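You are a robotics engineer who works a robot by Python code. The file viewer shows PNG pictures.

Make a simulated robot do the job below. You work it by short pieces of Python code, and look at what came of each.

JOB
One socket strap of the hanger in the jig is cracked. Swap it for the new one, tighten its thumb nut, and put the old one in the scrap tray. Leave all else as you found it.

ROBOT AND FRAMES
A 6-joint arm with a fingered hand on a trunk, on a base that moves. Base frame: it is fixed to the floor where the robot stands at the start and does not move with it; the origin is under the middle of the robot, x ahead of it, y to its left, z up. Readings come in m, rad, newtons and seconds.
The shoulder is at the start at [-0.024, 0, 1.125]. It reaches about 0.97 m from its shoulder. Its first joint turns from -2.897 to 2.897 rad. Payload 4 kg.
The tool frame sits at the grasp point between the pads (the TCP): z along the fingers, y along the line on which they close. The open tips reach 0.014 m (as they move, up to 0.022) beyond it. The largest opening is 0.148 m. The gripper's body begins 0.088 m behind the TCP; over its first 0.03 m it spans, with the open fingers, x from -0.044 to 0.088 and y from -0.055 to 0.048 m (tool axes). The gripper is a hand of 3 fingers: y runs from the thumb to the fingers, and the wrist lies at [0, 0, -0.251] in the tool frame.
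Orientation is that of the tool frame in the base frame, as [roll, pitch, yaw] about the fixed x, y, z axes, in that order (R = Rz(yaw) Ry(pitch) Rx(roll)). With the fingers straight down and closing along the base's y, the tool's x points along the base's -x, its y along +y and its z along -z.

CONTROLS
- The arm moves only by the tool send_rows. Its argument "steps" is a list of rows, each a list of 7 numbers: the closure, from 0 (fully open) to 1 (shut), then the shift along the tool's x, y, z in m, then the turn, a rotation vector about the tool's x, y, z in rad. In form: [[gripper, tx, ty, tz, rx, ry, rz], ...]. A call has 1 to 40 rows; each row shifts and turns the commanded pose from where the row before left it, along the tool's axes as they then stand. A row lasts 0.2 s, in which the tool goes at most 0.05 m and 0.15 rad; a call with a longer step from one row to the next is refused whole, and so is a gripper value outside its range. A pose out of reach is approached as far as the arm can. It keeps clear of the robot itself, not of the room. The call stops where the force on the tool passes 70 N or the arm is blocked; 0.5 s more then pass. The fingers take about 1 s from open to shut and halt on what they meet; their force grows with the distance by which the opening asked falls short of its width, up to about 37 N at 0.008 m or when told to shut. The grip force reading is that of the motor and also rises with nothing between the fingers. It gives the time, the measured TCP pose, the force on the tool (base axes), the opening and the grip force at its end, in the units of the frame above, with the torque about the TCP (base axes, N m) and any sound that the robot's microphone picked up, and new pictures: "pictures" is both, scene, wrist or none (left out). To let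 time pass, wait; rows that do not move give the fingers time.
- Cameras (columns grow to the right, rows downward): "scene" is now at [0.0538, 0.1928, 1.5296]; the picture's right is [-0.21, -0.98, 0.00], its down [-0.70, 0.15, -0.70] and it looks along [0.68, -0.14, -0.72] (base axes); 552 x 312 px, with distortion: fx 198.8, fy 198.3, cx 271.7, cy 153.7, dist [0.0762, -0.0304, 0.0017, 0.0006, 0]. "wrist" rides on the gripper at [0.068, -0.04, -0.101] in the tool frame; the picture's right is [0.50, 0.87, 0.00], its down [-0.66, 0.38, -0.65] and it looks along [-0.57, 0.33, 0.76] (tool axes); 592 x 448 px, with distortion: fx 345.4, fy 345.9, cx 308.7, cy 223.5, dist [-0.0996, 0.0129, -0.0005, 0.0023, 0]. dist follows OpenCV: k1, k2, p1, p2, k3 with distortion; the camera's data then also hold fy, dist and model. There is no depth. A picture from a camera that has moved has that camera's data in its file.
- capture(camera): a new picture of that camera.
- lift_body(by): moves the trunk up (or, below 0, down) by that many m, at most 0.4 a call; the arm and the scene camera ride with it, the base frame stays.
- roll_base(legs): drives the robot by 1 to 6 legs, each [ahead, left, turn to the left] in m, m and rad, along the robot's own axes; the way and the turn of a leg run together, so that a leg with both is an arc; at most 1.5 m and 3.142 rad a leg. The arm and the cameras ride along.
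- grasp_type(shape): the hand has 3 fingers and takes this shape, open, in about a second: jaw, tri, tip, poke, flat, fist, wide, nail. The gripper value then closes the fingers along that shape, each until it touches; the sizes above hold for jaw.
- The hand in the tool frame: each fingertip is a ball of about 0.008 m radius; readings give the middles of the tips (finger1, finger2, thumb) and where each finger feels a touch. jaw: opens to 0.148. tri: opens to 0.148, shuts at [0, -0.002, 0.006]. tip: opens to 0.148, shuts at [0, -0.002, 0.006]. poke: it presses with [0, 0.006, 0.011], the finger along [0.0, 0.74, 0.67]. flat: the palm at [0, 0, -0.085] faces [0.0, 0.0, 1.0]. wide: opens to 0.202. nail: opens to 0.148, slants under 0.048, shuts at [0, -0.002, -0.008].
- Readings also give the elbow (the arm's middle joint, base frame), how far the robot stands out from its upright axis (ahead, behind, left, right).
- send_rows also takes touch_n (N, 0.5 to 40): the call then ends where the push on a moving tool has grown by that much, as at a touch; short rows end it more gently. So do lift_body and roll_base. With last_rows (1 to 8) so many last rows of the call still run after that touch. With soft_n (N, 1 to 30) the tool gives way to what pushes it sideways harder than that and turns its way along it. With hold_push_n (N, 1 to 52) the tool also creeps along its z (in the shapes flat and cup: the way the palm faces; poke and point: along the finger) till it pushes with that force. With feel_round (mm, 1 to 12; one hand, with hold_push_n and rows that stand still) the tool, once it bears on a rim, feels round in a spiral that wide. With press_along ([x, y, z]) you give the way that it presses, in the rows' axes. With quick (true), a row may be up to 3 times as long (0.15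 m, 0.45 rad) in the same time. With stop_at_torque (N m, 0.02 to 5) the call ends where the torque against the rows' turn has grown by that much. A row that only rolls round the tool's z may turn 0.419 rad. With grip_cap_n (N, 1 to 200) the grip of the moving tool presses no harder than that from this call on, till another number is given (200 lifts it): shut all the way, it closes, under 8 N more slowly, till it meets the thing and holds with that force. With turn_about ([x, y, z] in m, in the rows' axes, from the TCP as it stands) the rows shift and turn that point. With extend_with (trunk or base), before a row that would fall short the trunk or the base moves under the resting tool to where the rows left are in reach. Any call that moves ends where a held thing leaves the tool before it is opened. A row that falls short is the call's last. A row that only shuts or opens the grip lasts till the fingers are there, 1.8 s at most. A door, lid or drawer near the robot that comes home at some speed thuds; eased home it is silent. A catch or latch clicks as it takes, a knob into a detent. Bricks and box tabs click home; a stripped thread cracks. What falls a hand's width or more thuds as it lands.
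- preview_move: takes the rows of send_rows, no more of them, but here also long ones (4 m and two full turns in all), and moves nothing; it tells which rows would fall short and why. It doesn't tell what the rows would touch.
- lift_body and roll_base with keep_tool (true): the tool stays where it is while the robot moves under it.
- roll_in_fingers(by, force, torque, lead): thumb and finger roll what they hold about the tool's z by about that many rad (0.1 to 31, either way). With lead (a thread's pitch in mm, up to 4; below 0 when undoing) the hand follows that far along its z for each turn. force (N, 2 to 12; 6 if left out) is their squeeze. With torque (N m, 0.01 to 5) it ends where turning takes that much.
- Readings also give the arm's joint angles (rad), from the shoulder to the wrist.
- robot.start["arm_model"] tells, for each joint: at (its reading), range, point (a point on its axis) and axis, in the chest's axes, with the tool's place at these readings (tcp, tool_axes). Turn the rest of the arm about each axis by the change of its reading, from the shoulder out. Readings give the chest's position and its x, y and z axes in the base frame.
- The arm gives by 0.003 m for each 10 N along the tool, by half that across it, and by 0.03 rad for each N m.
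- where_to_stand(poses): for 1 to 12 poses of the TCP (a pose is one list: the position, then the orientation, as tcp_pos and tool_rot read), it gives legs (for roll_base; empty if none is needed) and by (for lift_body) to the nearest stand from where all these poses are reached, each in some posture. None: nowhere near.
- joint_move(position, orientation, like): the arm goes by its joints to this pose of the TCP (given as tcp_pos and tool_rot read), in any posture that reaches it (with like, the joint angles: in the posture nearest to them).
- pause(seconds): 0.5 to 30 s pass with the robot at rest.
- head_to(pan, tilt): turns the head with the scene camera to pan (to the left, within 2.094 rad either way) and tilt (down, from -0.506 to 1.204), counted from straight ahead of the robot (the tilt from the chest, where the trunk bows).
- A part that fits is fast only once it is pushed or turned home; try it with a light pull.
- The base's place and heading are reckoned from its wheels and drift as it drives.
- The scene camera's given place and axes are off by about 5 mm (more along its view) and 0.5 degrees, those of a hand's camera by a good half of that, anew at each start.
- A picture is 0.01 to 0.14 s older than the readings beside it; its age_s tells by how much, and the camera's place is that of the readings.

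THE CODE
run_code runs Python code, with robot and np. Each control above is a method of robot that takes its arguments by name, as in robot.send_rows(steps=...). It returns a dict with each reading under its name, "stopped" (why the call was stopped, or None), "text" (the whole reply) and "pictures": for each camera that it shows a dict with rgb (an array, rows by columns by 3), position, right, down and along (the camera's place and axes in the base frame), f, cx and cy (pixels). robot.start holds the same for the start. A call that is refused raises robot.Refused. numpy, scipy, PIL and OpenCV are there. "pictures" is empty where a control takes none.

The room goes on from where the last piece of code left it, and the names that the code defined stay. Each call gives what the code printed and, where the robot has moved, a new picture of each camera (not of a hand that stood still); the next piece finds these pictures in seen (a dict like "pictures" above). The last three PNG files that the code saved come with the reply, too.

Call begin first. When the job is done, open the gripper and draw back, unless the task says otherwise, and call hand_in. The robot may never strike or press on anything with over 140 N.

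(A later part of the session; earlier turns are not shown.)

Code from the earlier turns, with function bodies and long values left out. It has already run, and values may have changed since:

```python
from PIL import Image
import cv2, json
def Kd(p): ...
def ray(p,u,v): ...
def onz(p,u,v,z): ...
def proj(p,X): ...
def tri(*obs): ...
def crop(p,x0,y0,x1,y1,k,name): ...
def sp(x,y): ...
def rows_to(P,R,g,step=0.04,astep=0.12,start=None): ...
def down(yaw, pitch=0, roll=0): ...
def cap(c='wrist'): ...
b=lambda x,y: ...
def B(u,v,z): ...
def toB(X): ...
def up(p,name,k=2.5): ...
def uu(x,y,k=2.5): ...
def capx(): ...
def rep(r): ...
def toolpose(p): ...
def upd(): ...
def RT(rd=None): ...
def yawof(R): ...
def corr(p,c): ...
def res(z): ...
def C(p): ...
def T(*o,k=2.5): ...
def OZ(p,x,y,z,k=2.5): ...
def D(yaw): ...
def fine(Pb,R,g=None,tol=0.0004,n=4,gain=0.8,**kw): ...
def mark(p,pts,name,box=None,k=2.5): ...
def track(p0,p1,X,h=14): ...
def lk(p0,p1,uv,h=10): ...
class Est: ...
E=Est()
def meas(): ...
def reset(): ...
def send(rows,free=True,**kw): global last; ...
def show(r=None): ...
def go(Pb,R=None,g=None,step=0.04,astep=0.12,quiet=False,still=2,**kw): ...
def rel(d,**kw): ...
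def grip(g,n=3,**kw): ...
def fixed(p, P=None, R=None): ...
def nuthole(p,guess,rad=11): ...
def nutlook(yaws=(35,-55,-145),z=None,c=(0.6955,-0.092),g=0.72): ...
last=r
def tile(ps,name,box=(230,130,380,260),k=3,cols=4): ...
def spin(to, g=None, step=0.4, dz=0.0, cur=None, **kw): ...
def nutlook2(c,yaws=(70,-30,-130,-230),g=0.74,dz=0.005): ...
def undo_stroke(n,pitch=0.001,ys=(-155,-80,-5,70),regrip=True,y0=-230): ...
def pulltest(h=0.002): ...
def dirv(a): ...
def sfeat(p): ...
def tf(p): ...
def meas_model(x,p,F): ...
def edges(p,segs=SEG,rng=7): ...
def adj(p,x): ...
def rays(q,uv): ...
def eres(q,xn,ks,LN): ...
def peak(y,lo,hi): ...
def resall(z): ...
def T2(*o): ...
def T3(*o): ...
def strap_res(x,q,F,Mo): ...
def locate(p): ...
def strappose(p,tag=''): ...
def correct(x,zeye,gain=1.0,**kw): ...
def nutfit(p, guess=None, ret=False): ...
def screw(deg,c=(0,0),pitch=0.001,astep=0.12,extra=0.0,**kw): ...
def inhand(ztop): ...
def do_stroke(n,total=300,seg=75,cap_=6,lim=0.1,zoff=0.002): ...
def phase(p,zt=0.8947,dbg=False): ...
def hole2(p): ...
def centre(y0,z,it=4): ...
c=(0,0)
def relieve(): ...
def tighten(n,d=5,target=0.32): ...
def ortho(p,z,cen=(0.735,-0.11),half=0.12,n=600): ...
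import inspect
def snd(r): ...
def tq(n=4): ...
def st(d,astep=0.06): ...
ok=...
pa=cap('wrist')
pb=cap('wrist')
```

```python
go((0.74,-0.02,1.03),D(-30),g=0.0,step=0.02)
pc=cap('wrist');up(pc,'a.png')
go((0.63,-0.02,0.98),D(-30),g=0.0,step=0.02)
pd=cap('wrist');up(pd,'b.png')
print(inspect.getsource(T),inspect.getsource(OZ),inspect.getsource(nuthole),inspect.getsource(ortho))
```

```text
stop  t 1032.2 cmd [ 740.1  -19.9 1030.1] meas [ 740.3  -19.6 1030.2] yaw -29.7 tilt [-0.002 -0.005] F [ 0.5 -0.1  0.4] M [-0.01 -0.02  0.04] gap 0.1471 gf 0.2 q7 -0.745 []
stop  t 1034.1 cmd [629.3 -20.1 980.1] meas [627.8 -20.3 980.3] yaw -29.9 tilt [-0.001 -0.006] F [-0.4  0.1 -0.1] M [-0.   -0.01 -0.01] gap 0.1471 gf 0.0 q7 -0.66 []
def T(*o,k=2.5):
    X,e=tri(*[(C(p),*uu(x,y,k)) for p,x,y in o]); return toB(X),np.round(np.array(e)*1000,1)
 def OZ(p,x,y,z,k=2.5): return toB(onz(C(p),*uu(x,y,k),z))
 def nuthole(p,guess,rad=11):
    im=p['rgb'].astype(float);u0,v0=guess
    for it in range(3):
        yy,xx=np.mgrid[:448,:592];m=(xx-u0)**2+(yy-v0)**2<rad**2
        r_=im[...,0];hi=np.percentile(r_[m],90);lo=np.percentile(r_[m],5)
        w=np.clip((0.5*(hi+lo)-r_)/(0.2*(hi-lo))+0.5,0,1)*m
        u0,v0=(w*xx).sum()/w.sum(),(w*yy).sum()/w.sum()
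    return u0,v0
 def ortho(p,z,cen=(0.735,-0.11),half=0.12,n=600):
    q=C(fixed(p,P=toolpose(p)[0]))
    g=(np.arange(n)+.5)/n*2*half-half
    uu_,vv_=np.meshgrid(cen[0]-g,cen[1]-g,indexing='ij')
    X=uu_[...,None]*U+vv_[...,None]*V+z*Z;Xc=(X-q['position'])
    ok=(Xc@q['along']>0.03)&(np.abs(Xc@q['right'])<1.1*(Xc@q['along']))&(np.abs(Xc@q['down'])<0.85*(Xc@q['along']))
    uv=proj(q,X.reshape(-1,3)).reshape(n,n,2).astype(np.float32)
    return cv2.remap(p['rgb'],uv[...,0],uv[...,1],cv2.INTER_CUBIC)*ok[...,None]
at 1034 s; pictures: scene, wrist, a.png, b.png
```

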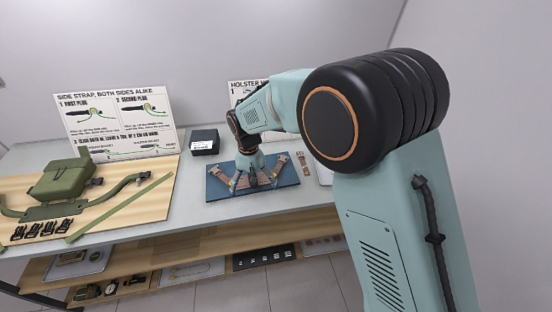

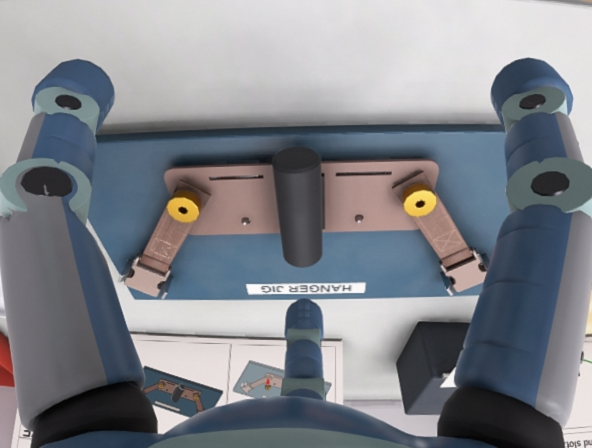

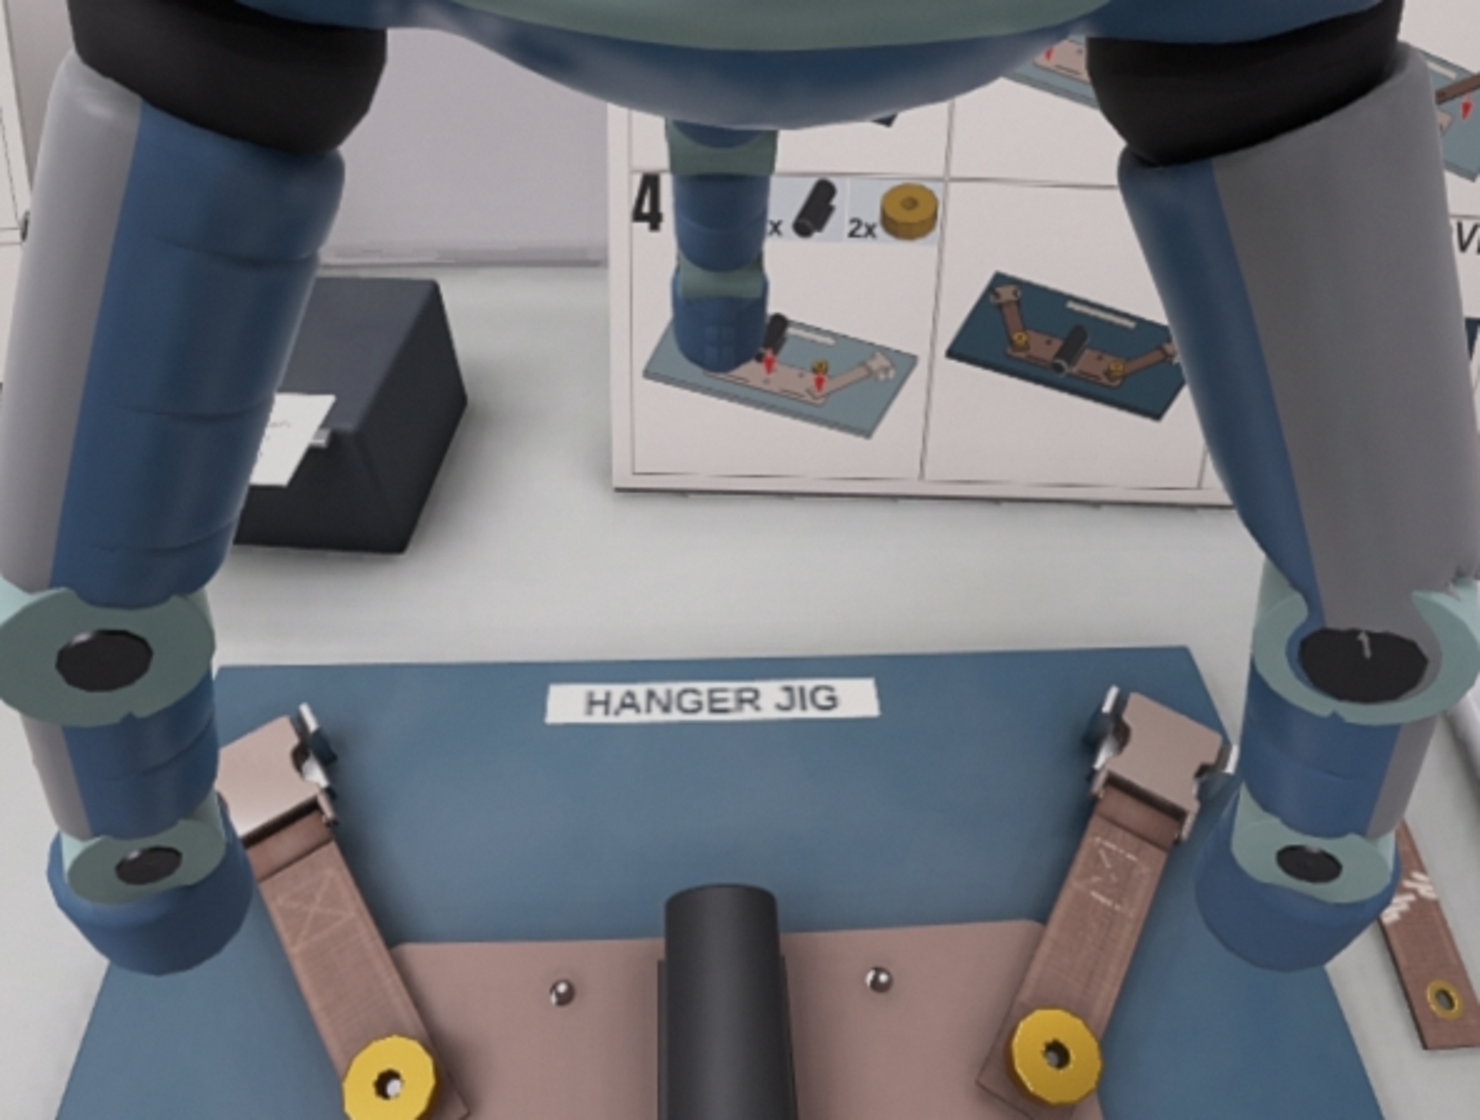

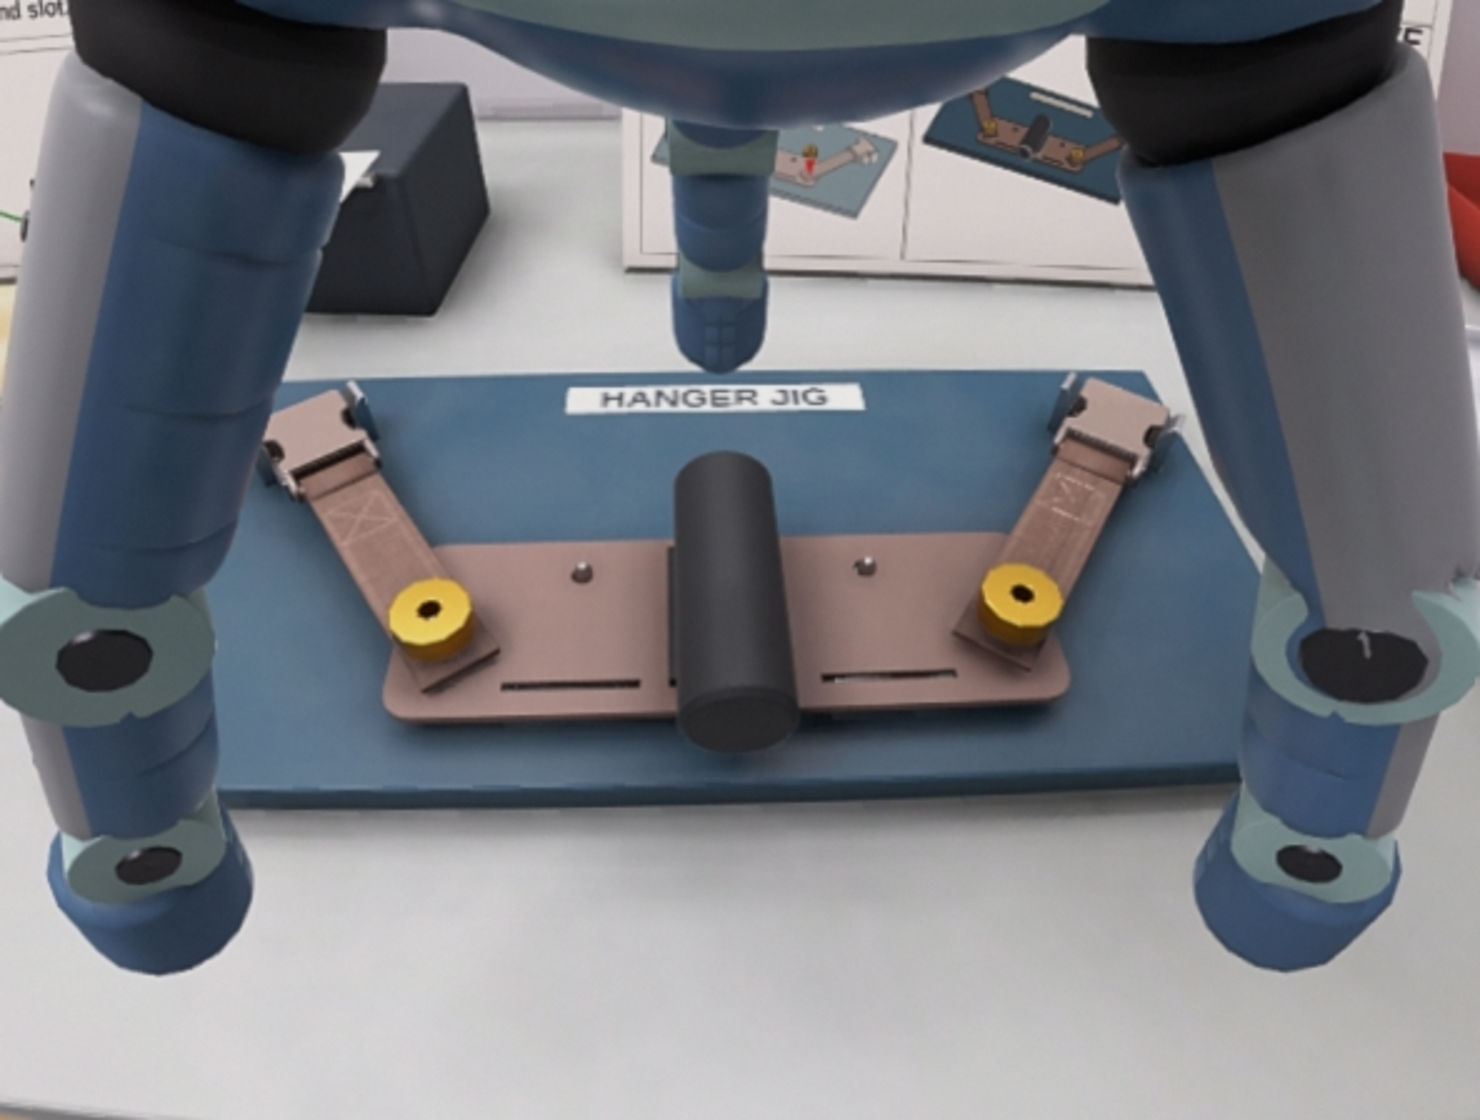

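```python
print('L nut',T((pc,390,1084),(pd,430,611)))
print('R nut',T((pc,1056,1055),(pd,1022,595)))
print('L sock corner',T((pc,290,716),(pd,337,390)))
print('R sock corner',T((pc,1130,693),(pd,1087,377)))
print('jig BR',T((pc,1187,647),(pd,1143,371)),'BL',OZ(pc,221,667,0.8646))
print('pins',T((pc,562,990),(pd,582,570)),T((pc,878,977),(pd,866,564)))
a=cv2.resize(pd['rgb'][::-1,::-1][140:290,95:215],None,fx=6,fy=6,interpolation=cv2.INTER_CUBIC)
b=cv2.resize(pd['rgb'][::-1,::-1][140:290,370:490],None,fx=6,fy=6,interpolation=cv2.INTER_CUBIC)
Image.fromarray(np.hstack([a,b])).save('a.png')
```

```text
L nut (array([0.6967, 0.0611, 0.8918]), array([0.6, 0.6]))
R nut (array([ 0.7034, -0.1095,  0.8905]), array([0.8, 0.8]))
L sock corner (array([0.8073, 0.1227, 0.885 ]), array([0.6, 0.6]))
R sock corner (array([ 0.8183, -0.1665,  0.8828]), array([0.9, 0.9]))
jig BR (array([ 0.8533, -0.2103,  0.8606]), array([1., 1.])) BL [0.8403 0.1695 0.8646]
pins (array([0.7244, 0.022 , 0.8772]), array([0.8, 0.8])) (array([ 0.7283, -0.0681,  0.8755]), array([1.2, 1.2]))
at 1034 s; pictures: a.png
```

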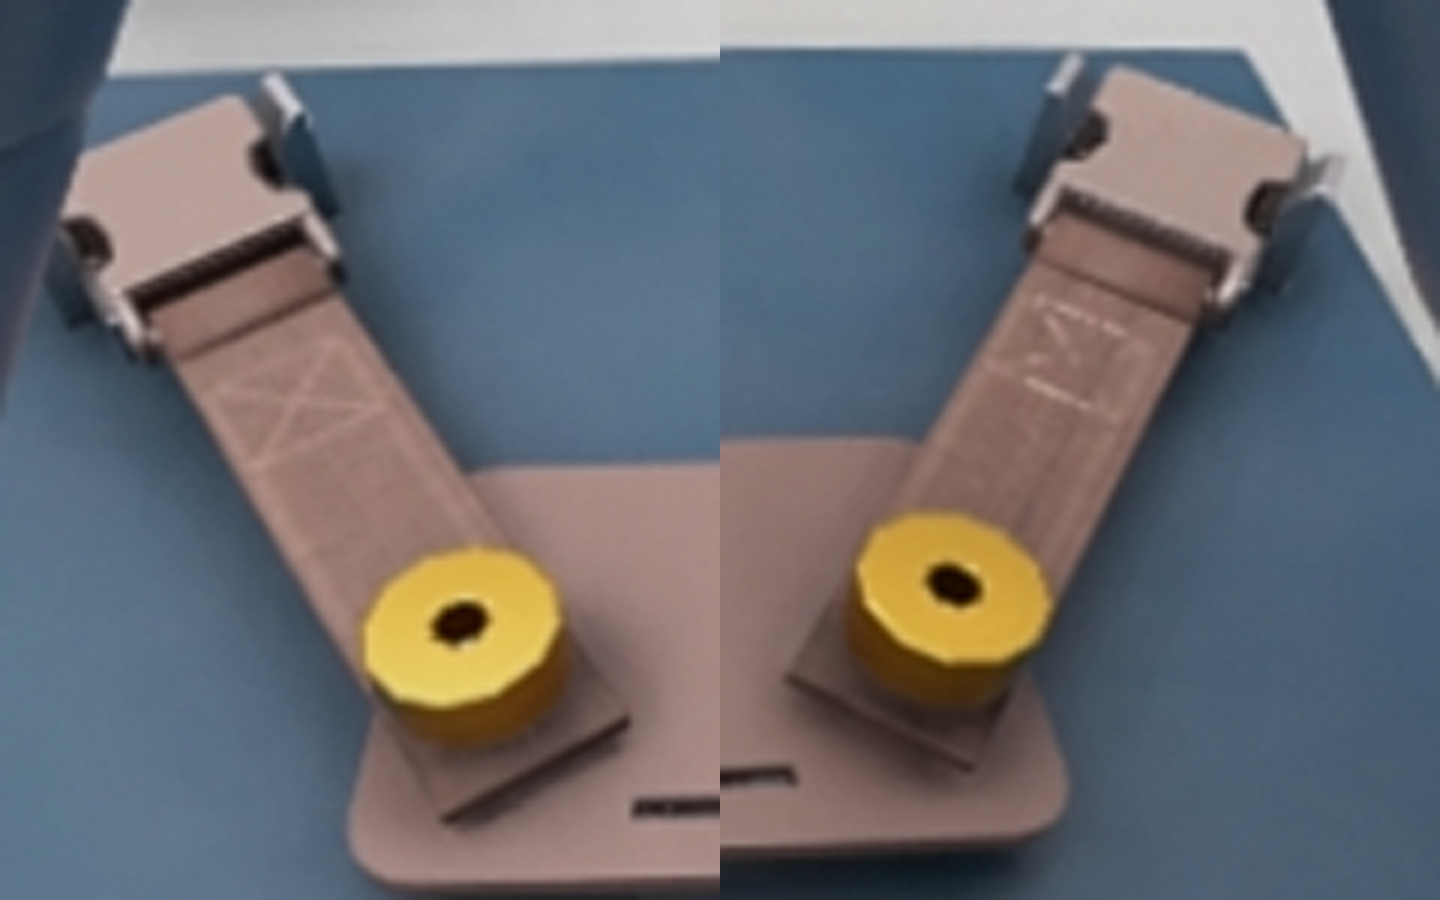

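```python
go((0.70,-0.06,0.99),D(-45),g=0.0,step=0.03,quiet=True)
cR=np.array([0.7034,-0.1095,0])+0.085*dirv(-27.5)
go((cR[0],cR[1],0.975),D(-57.5),g=0.3,step=0.03,quiet=True)
go((cR[0],cR[1],0.925),D(-57.5),g=0.3,step=0.02)
p1=cap('wrist')
go((cR[0],cR[1],0.99),step=0.03,quiet=True)
cL=np.array([0.6967,0.0611,0])+0.085*dirv(32.5)
go((cL[0],cL[1],0.99),D(2.5),g=0.3,step=0.03,quiet=True)
go((cL[0],cL[1],0.925),D(2.5),g=0.3,step=0.02)
p2=cap('wrist')
go((cL[0],cL[1],0.99),step=0.03,quiet=True)
a=cv2.resize(p2['rgb'][::-1,::-1][150:440,190:390],None,fx=3.6,fy=3.6,interpolation=cv2.INTER_CUBIC)
b=cv2.resize(p1['rgb'][::-1,::-1][150:440,190:390],None,fx=3.6,fy=3.6,interpolation=cv2.INTER_CUBIC)
Image.fromarray(np.hstack([a,b])).save('a.png')
```

```text
stop  t 1038.2 cmd [ 778.7 -148.7  924.9] meas [ 778.5 -148.4  924.5] yaw -57.5 tilt [ 0.004 -0.   ] F [-0.   0.2 -0.2] M [-0.    0.02 -0.02] gap 0.1021 gf 0.2 q7 -0.49 []
stop  t 1043.2 cmd [768.5 106.4 924.4] meas [768.9 105.8 923.3] yaw 2.3 tilt [-0.003 -0.002] F [0.2 0.2 0. ] M [-0.01 -0.01  0.01] gap 0.1021 gf 0.0 q7 -1.15 []
at 1044 s; pictures: scene, wrist, a.png
```

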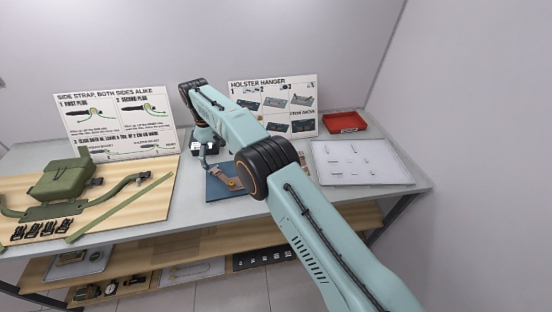

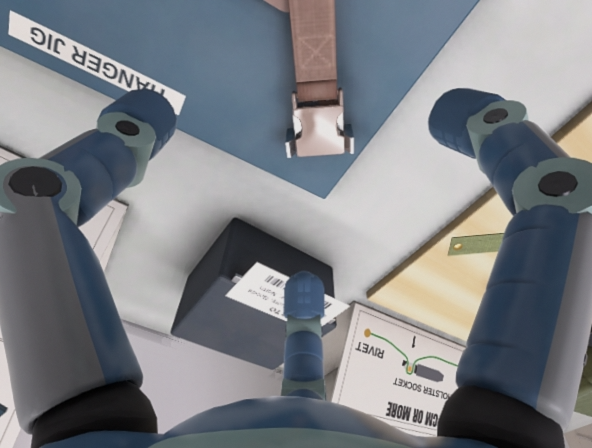

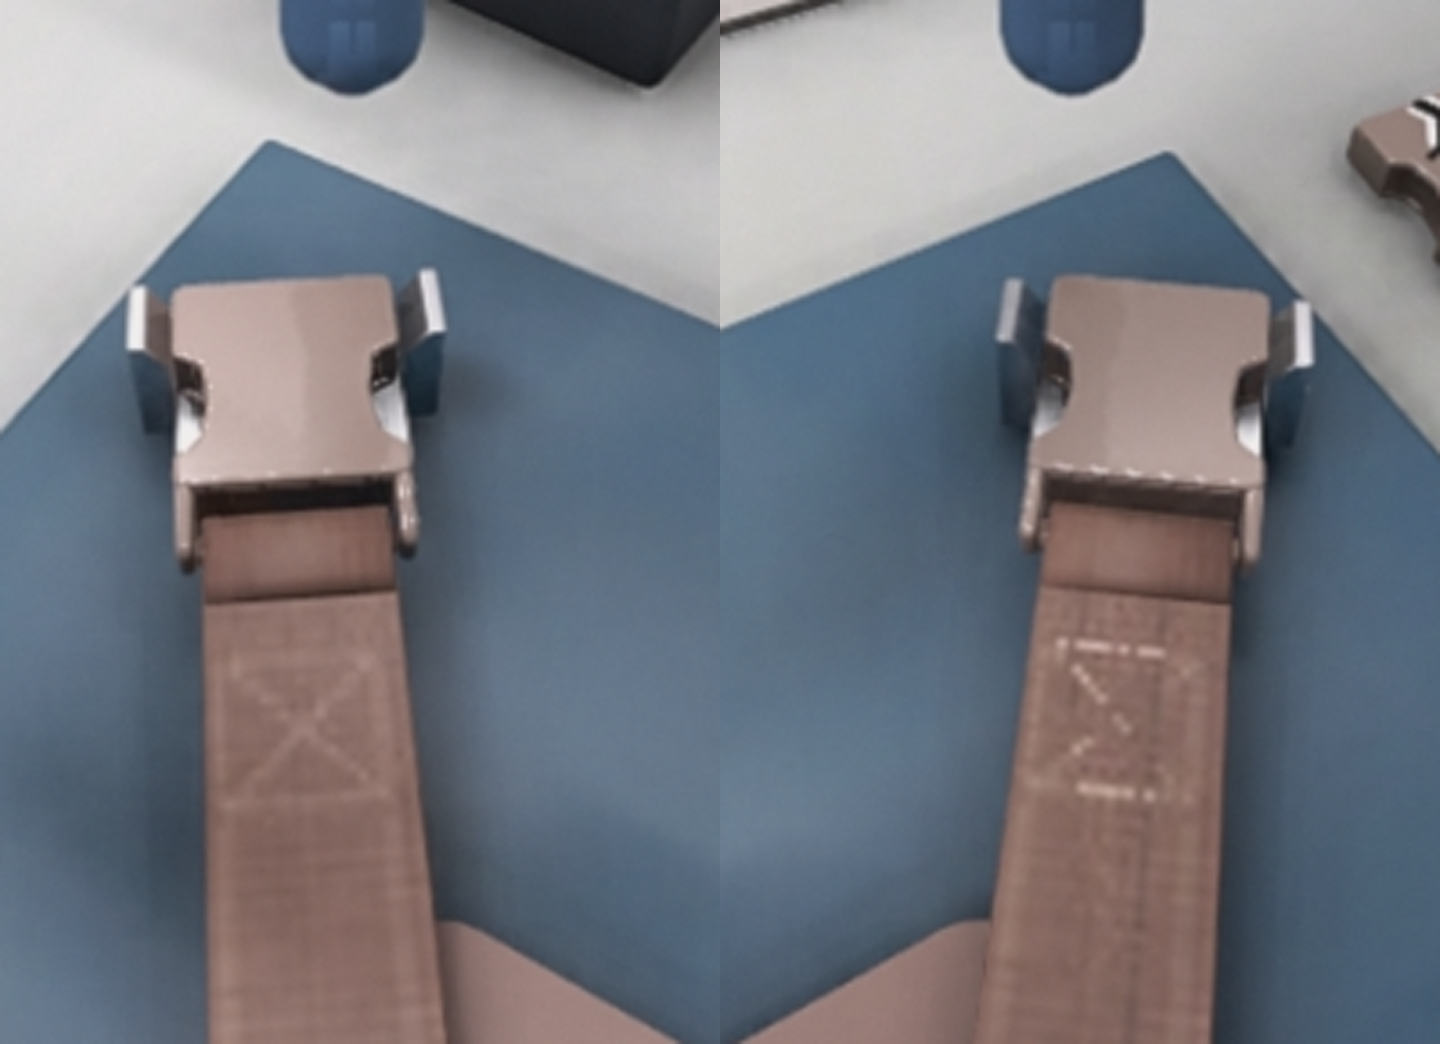

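```python
go((0.74,-0.10,1.03),D(-30),g=0.0,step=0.04,quiet=True)
rows=rows_to(B(0.82,-0.50,1.03),D(-45),0.0,start=(E.P,E.R))
print(robot.preview_move(steps=rows)['text'])
for y in (-30,-120,60):
    R=D(y);P=B(1.03,-0.57,0.89)
    print(y,robot.where_to_stand(poses=[[*map(float,P),*map(float,R.as_euler('xyz'))],[*map(float,P+[0,0,0.1]),*map(float,R.as_euler('xyz'))]])['text'])
s=cap('scene');print({k:v for k,v in s.items() if k!='rgb'})
crop(s,230,60,460,220,6,'a.png')
```

```text
would fall short: row 9, 10, 11 (row 9: the arm is stretched; short by 0.007 m and 0.0 rad; no clear posture reaches the last pose from here; it does with the base 0.2 m ahead and 0.0 to the left; it does with the tool turned by [0.14, -0.506, 0.0] rad about the base axes; with extend_with the robot looks for a place from which the rows are in reach)
fingertips at the last pose, as now bent (base frame): [[0.878, -0.206, 1.024], [1.0, -0.278, 1.024], [0.877, -0.348, 1.023]]
-30 legs: [[0.3, -0.225, 0.0]]
by: 0.0
-120 legs: [[0.3, -0.225, 0.0]]
by: 0.0
60 legs: [[0.3, -0.225, 0.0]]
by: 0.0
{'position': array([0.2012, 0.0509, 1.5295]), 'right': array([ 0.0597, -0.9982,  0.0003]), 'down': array([-0.714 , -0.0429, -0.6988]), 'along': array([ 0.6976,  0.0415, -0.7153]), 'f': 198.8, 'cx': 271.7, 'cy': 153.7, 'fy': 198.3, 'dist': array([ 0.0762, -0.0304,  0.0017,  0.0006,  0.    ]), 'model': 'radial', 'age_s': 0.023}
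at 1046 s; pictures: scene, wrist, a.png
```

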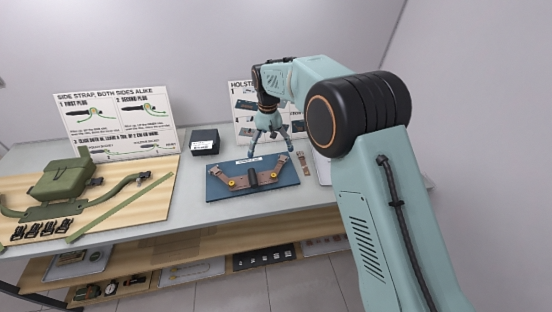

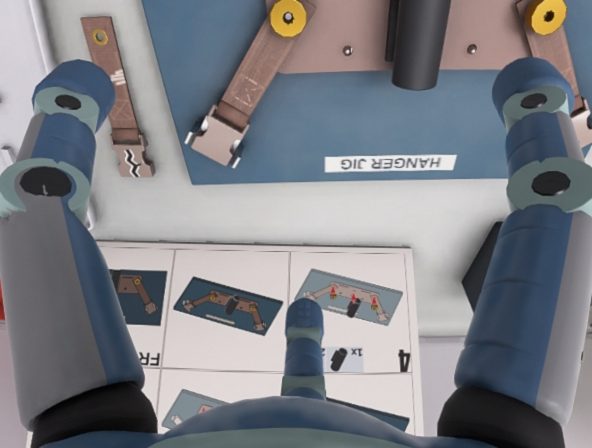

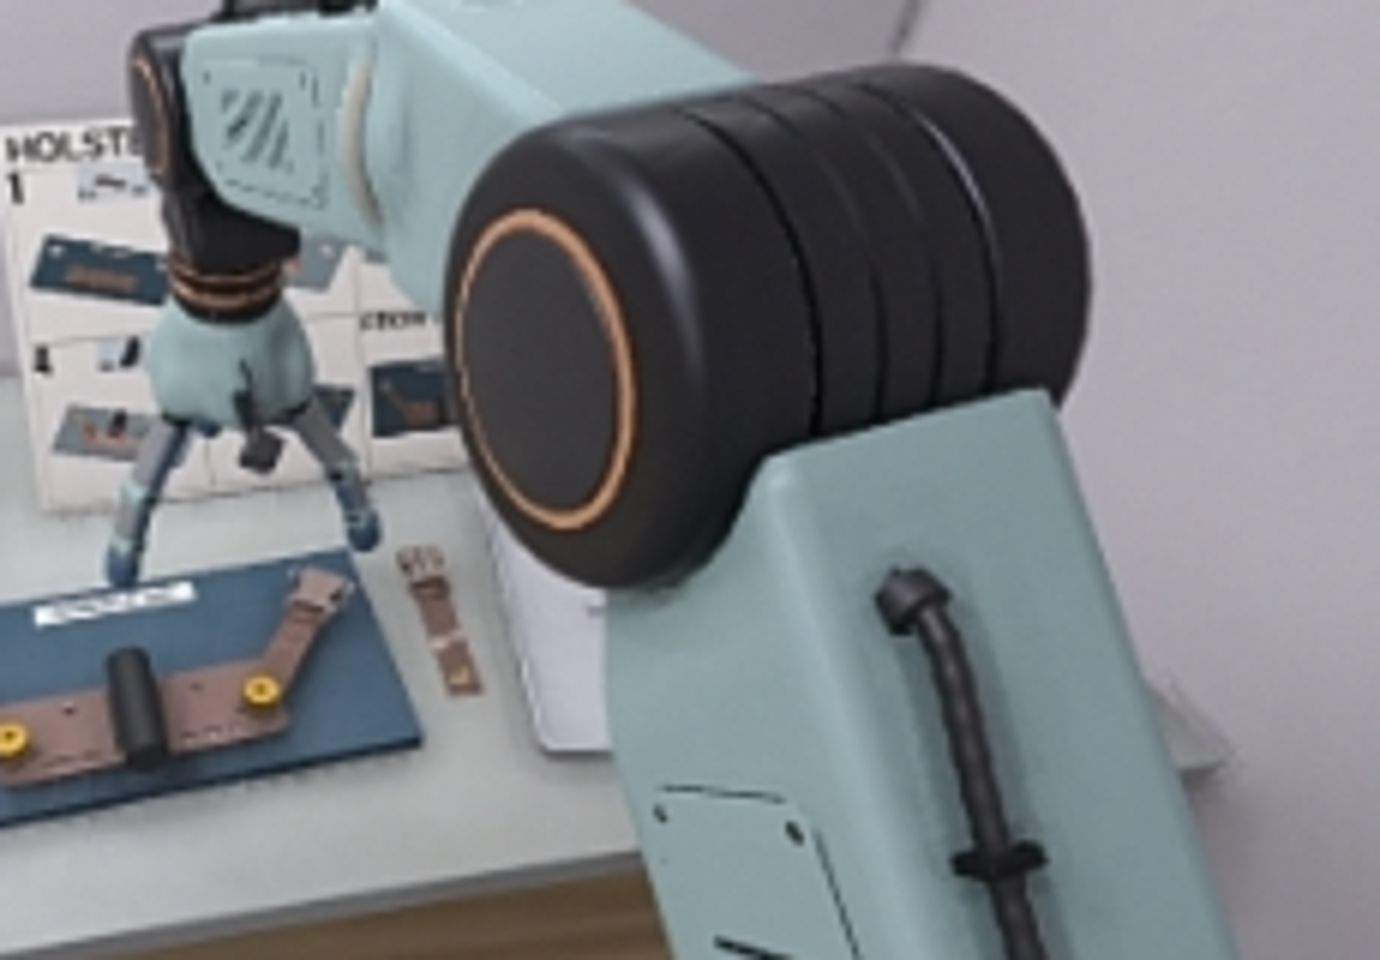

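```python
go((0.72,-0.42,1.04),D(-55),g=0.0,step=0.04)
from scipy.spatial.transform import Rotation as Rot
def tilt(R,az,deg):
    # lean the fingers toward azimuth az (bench deg) by deg
    ax=B(*dirv(az+90))-B(0,0,0)
    return Rot.from_rotvec(-np.radians(deg)*ax)*R
print(toB(tilt(D(-55),-25,20).apply([0,0,1])))
go((0.84,-0.47,1.03),tilt(D(-55),-25,22),g=0.0,step=0.03)
t1=cap('wrist');up(t1,'a.png')
go((0.80,-0.56,0.99),tilt(D(-35),-15,25),g=0.0,step=0.03)
t2=cap('wrist');up(t2,'b.png')
```

```text
stop  t 1048.4 cmd [ 720.1 -419.7 1040.7] meas [ 720.3 -419.  1042. ] yaw -54.8 tilt [-0.001  0.002] F [-0.  -0.5  0.4] M [-0.01  0.    0.01] gap 0.147 gf 0.1 q7 -1.007 []
[ 0.31   -0.1445 -0.9397]
stop  t 1050.0 cmd [ 839.8 -469.3 1029.3] meas [ 839.5 -467.8 1027.8] yaw -53.3 tilt [ 0.334 -0.158] F [ 0.1 -0.2 -0.2] M [-0.   -0.01  0.  ] gap 0.147 gf 0.1 q7 -0.977 []
stop  t 1051.2 cmd [ 799.6 -559.8  989.8] meas [ 798.8 -559.3  989.4] yaw -33.2 tilt [ 0.408 -0.107] F [-0.5 -0.1  0.2] M [-0.02 -0.03  0.02] gap 0.147 gf 0.0 q7 -1.651 []
at 1051 s; pictures: scene, wrist, a.png, b.png
```

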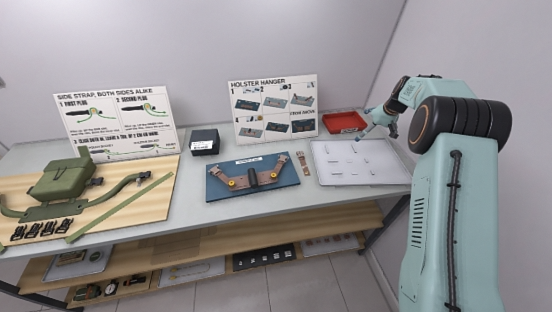

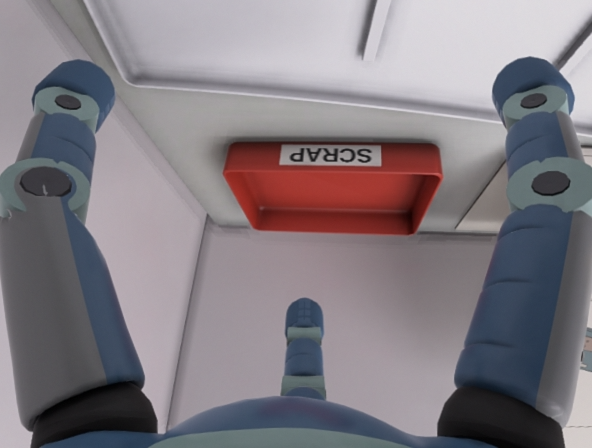

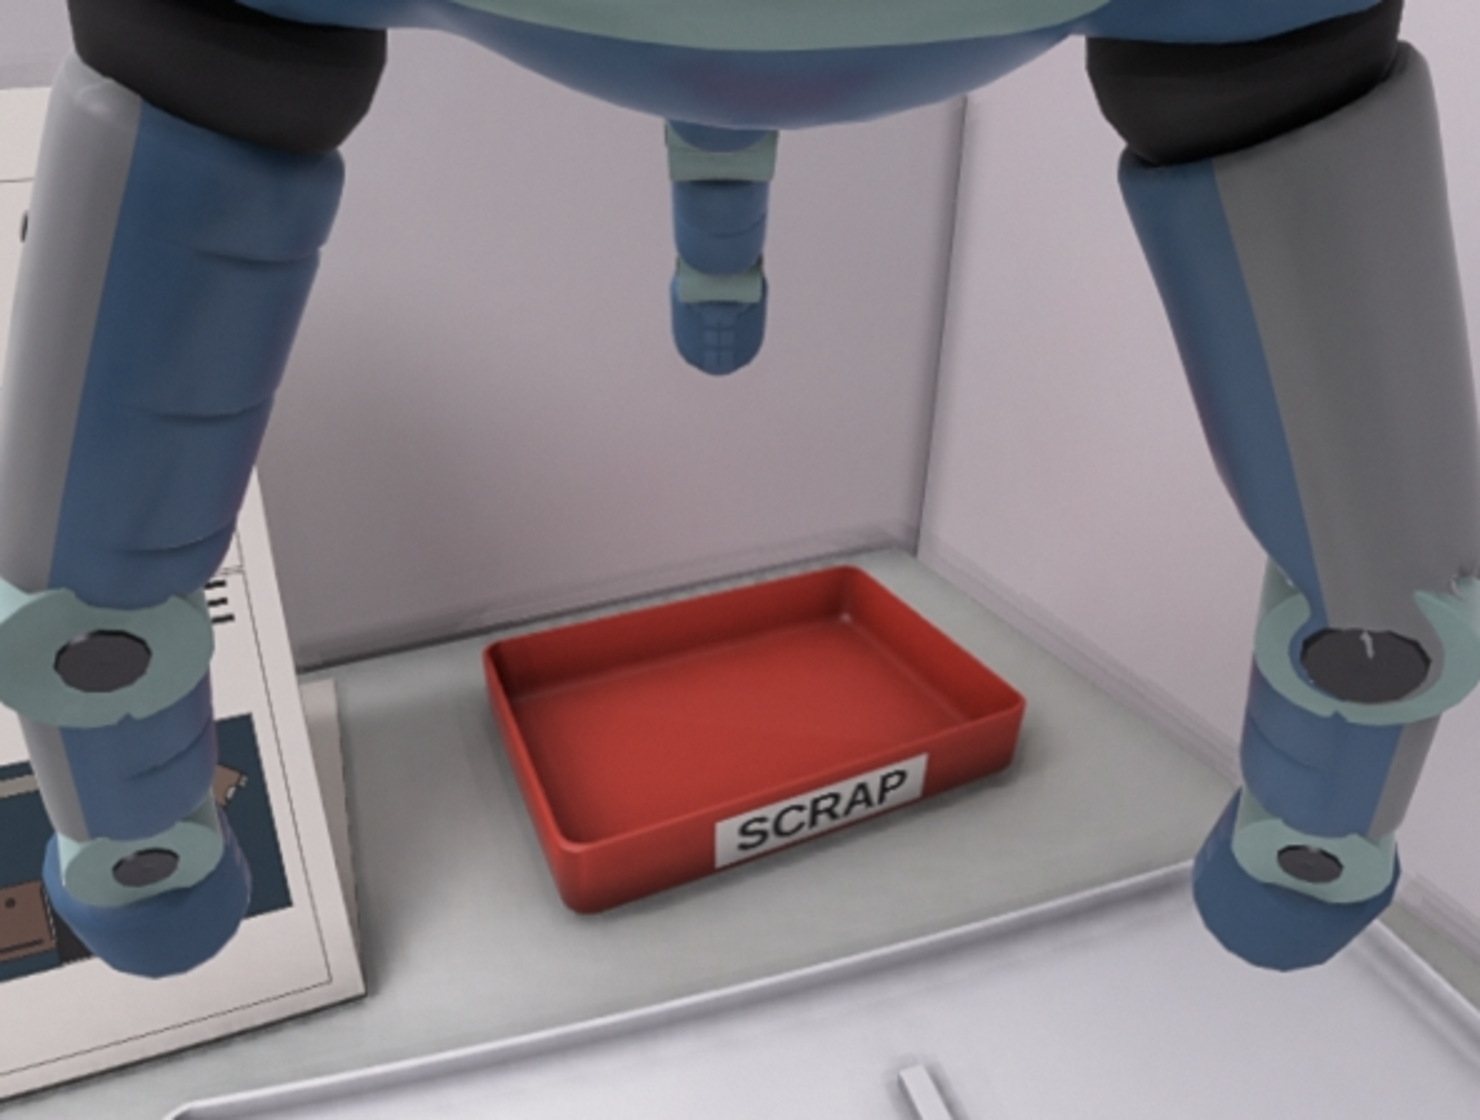

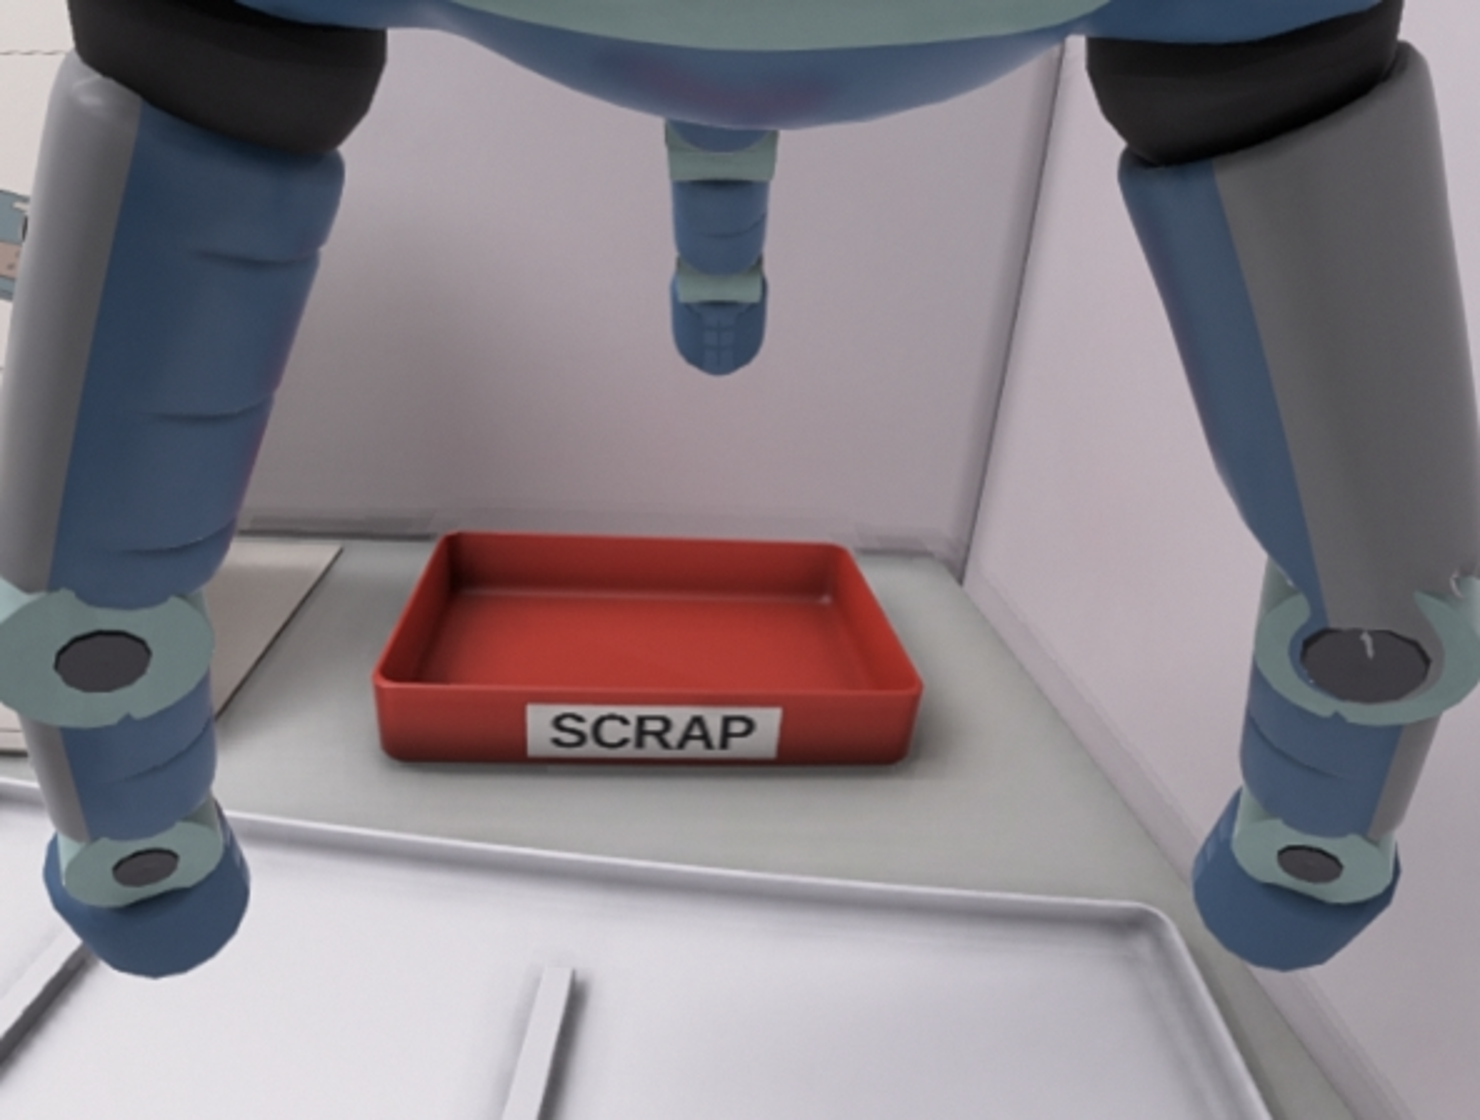

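```python
print('FL',T((t1,562,853),(t2,371,686)))
print('FR',T((t1,1028,702),(t2,925,692)))
print('BR',T((t1,852,563),(t2,846,544)))
print('BL',T((t1,481,647),(t2,447,532)))
print('floor BR',T((t1,847,618),(t2,826,599)))
print('bench BR corner',OZ(t1,903,547,0.851),OZ(t2,944,561,0.851))
print('bench right edge',OZ(t2,1330,1100,0.851),OZ(t2,1100,780,0.851))
print('card foot',OZ(t1,365,995,0.851),T((t1,333,680),(t2,342,547)))
print('card top edge pt',t1['position'])
print(robot.start['arm_model'])
print(last['text'])
```

```text
FL (array([ 0.9447, -0.4614,  0.8821]), array([0.4, 0.4]))
FR (array([ 0.941 , -0.6601,  0.882 ]), array([0.5, 0.5]))
BR (array([ 1.0812, -0.6652,  0.8804]), array([0.7, 0.7]))
BL (array([ 1.0821, -0.4643,  0.8821]), array([0.9, 0.9]))
floor BR (array([ 1.0666, -0.6543,  0.8561]), array([0.6, 0.6]))
bench BR corner [ 1.1311 -0.7397  0.851 ] [ 1.1291 -0.742   0.851 ]
bench right edge [ 0.7923 -0.73    0.851 ] [ 0.9259 -0.7327  0.851 ]
card foot [ 0.9409 -0.3912  0.851 ] (array([ 1.1334, -0.3961,  0.8505]), array([0.6, 0.6]))
card top edge pt [ 0.8207 -0.2208  1.0923]
{'at': [0.34208, -0.02775, 0.0, 2.14396, 0.05655, 0.90111, -1.94517], 'range': [[-2.86234, 2.86234], [-1.46608, 2.05949], [0.0, 0.0], [0.03491, 2.56563], [-2.86234, 2.86234], [-2.00713, 2.00713], [-3.00197, 3.00197]], 'point': [[0.03, 0.0, -0.1675], [0.03, 0.0, 0.0], [0.0271, 0.001, 0.1123], [0.056, -0.0093, 0.3753], [0.1637, -0.0476, 0.3505], [0.353, -0.115, 0.2285], [0.3622, -0.115, 0.1592]], 'axis': [[0.0, 0.0, -1.0], [0.3354, 0.9421, 0.0], [0.0, 0.0, 0.0], [0.3354, 0.9421, 0.0], [0.8054, -0.2868, -0.5187], [0.3625, 0.9307, 0.0483], [0.1323, -0.0001, -0.9912]], 'slides': [False, False, False, False, False, False, False], 'tcp': [0.3861, -0.115, -0.0199], 'tool_axes': [[-0.9912, 0.0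, -0.1323], [0.0, 1.0, -0.0001], [0.1323, -0.0001, -0.9912]]}
time: 1051.2
tcp_pos: [0.9145, -0.3396, 0.9895]
tool_rot: [2.982, 0.406, 2.751]
wrist_force: [-0.1, 0.4, -0.1]
mean force: [-0.48, -0.19, 0.25]
moment: [-0.01, -0.03, 0.02]
finger_gap: 0.147
grasp_force: 0.0
shape: tip
fingertips: [[0.0708, 0.0411, 0.005], [-0.0714, 0.0412, 0.0057], [0.0, -0.0813, 0.0061]]
joint angles: [0.565, 0.829, 0.0, 1.026, 0.272, 0.77, -1.651]
elbow: [0.4948, -0.2367, 1.3118]
joints allow a turn about the tool's z of: [4.538, -1.222]
trunk travel left (down, up): [-0.275, 0.042]
robot x, y, heading: [0.1995, -0.1461, 0.268]
stands out: [0.727, 0.278, 0.35, 0.454]
chest position: [0.148, -0.1643, 1.1286]
chest axes: [[0.9559, 0.2622, -0.1323], [-0.2646, 0.9644, -0.0002], [0.1275, 0.0352, 0.9912]]
head pan, tilt: [-0.208, 0.798]
at 1051 s; pictures: none, as the robot has not moved
```

```python
go((0.70,-0.42,1.04),D(-45),g=0.62,step=0.04,quiet=True)
go((0.62,-0.02,1.06),D(-30),g=0.62,step=0.04)
r=robot.head_to(pan=-0.7,tilt=1.15);last=r
s1=r['pictures']['scene']
Image.fromarray(cv2.resize(s1['rgb'],None,fx=2.5,fy=2.5,interpolation=cv2.INTER_CUBIC)).save('a.png')
print(r['text'])
```

```text
stop  t 1055.9 cmd [ 621.   -20.  1059.7] meas [ 622.9  -20.1 1059.1] yaw -30.2 tilt [0.001 0.001] F [-0.   0.5  0.2] M [0.01 0.02 0.01] gap 0.056 gf 0.1 q7 -0.658 []
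time: 1057.2
tcp_pos: [0.6077, 0.1367, 1.0602]
tool_rot: [3.141, 0.002, 2.868]
wrist_force: [0.3, 0.1, 1.2]
moment: [0.03, -0.02, 0.01]
finger_gap: 0.056
grasp_force: 0.1
shape: tip
fingertips: [[0.0314, 0.0174, 0.0062], [-0.0307, 0.0174, 0.0061], [0.0002, -0.0362, 0.0057]]
joint angles: [-0.347, 0.333, 0.0, 1.616, -0.051, 1.065, -0.66]
elbow: [0.3482, -0.0534, 1.4422]
trunk travel left (down, up): [-0.275, 0.042]
robot x, y, heading: [0.1995, -0.1461, 0.268]
stands out: [0.541, 0.278, 0.343, 0.26]
chest position: [0.148, -0.1646, 1.1286]
chest axes: [[0.9559, 0.2622, -0.1322], [-0.2645, 0.9644, 0.0], [0.1275, 0.035, 0.9912]]
head pan, tilt: [-0.7, 1.15]
at 1057 s; pictures: scene, wrist, a.png
```

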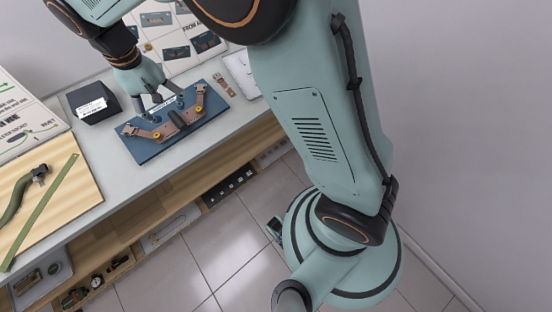

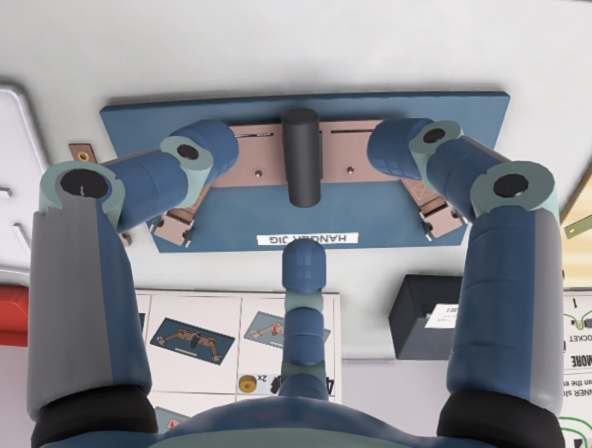

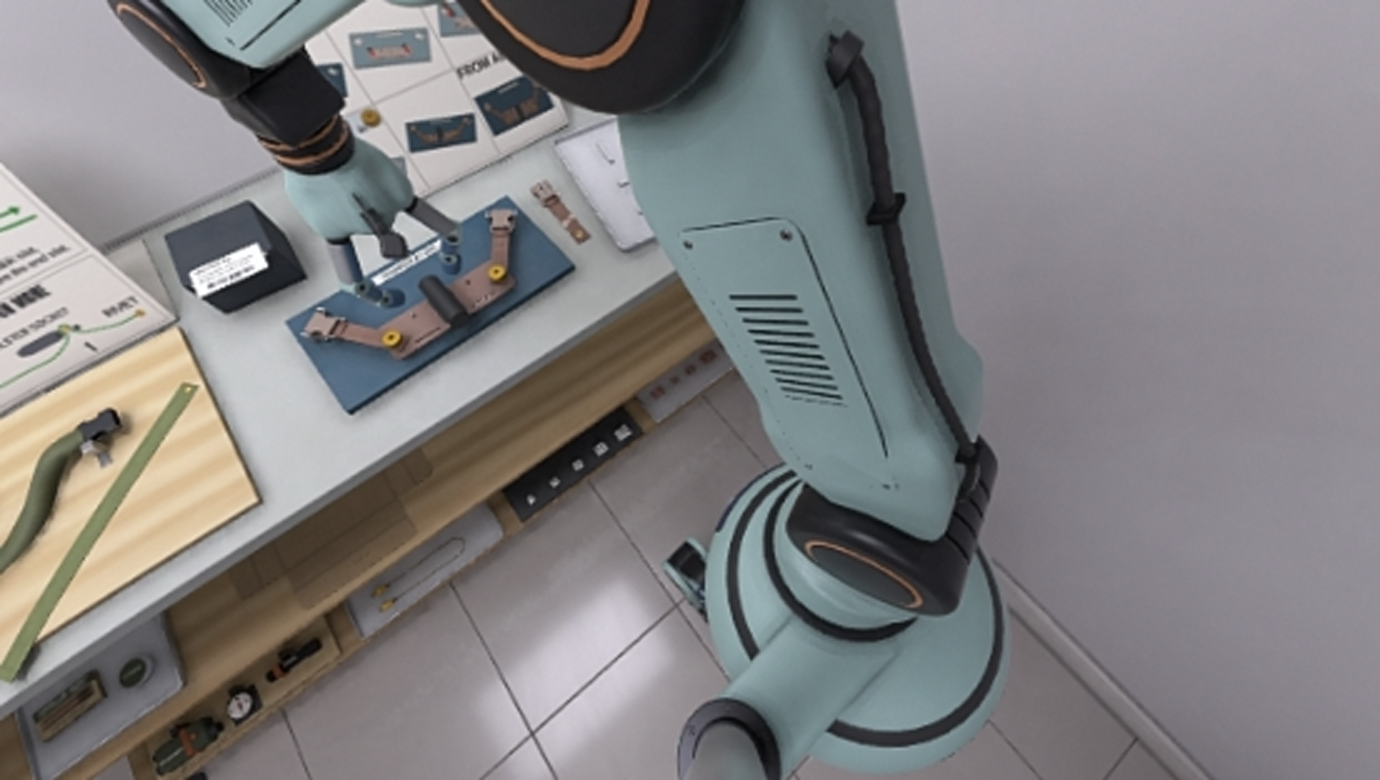

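```python
print('wall foot',toB(onz(s1,1100/2.5,688/2.5,0.0)),toB(onz(s1,1190/2.5,778/2.5,0.0)))
print('wheel',toB(onz(s1,665/2.5,565/2.5,0.1)),toB(onz(s1,665/2.5,565/2.5,0.2)))
print('bench edge',toB(onz(s1,400/2.5,447/2.5,0.851)),toB(onz(s1,660/2.5,280/2.5,0.851)))
reset()
rows=rows_to(B(0.46,0.25,1.02),D(-125),0.0,start=(E.P,E.R))
print(robot.preview_move(steps=rows)['text'])
go((0.46,0.25,1.02),D(-125),g=0.0,step=0.04)
w1=cap('wrist');up(w1,'a.png')
go((0.40,0.33,0.85),D(-120),g=0.0,step=0.04)
w2=cap('wrist');up(w2,'b.png')
```

```text
wall foot [-0.62   -0.7376 -0.    ] [-0.8579 -0.7377  0.    ]
wheel [ 0.2784 -0.0622  0.1   ] [ 0.2709 -0.0595  0.2   ]
bench edge [0.5647 0.1368 0.851 ] [ 0.5587 -0.3013  0.851 ]
every row is in reach
fingertips at the last pose, as now bent (base frame): [[0.406, 0.378, 1.014], [0.384, 0.32, 1.014], [0.344, 0.367, 1.014]]
stop  t 1060.5 cmd [ 457.7  248.3 1019.3] meas [ 455.5  246.7 1018.6] yaw -124.9 tilt [ 0.003 -0.006] F [-0.4  0.5  0.1] M [0.01 0.02 0.01] gap 0.1475 gf 0.1 q7 1.651 []
stop  t 1062.2 cmd [399.1 331.  850.6] meas [397.4 333.1 851.8] yaw -120.2 tilt [ 0.002 -0.   ] F [ 0.2  0.8 -0. ] M [0.02 0.03 0.  ] gap 0.1475 gf 0.1 q7 1.749 []
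at 1062 s; pictures: scene, wrist, a.png, b.png
```

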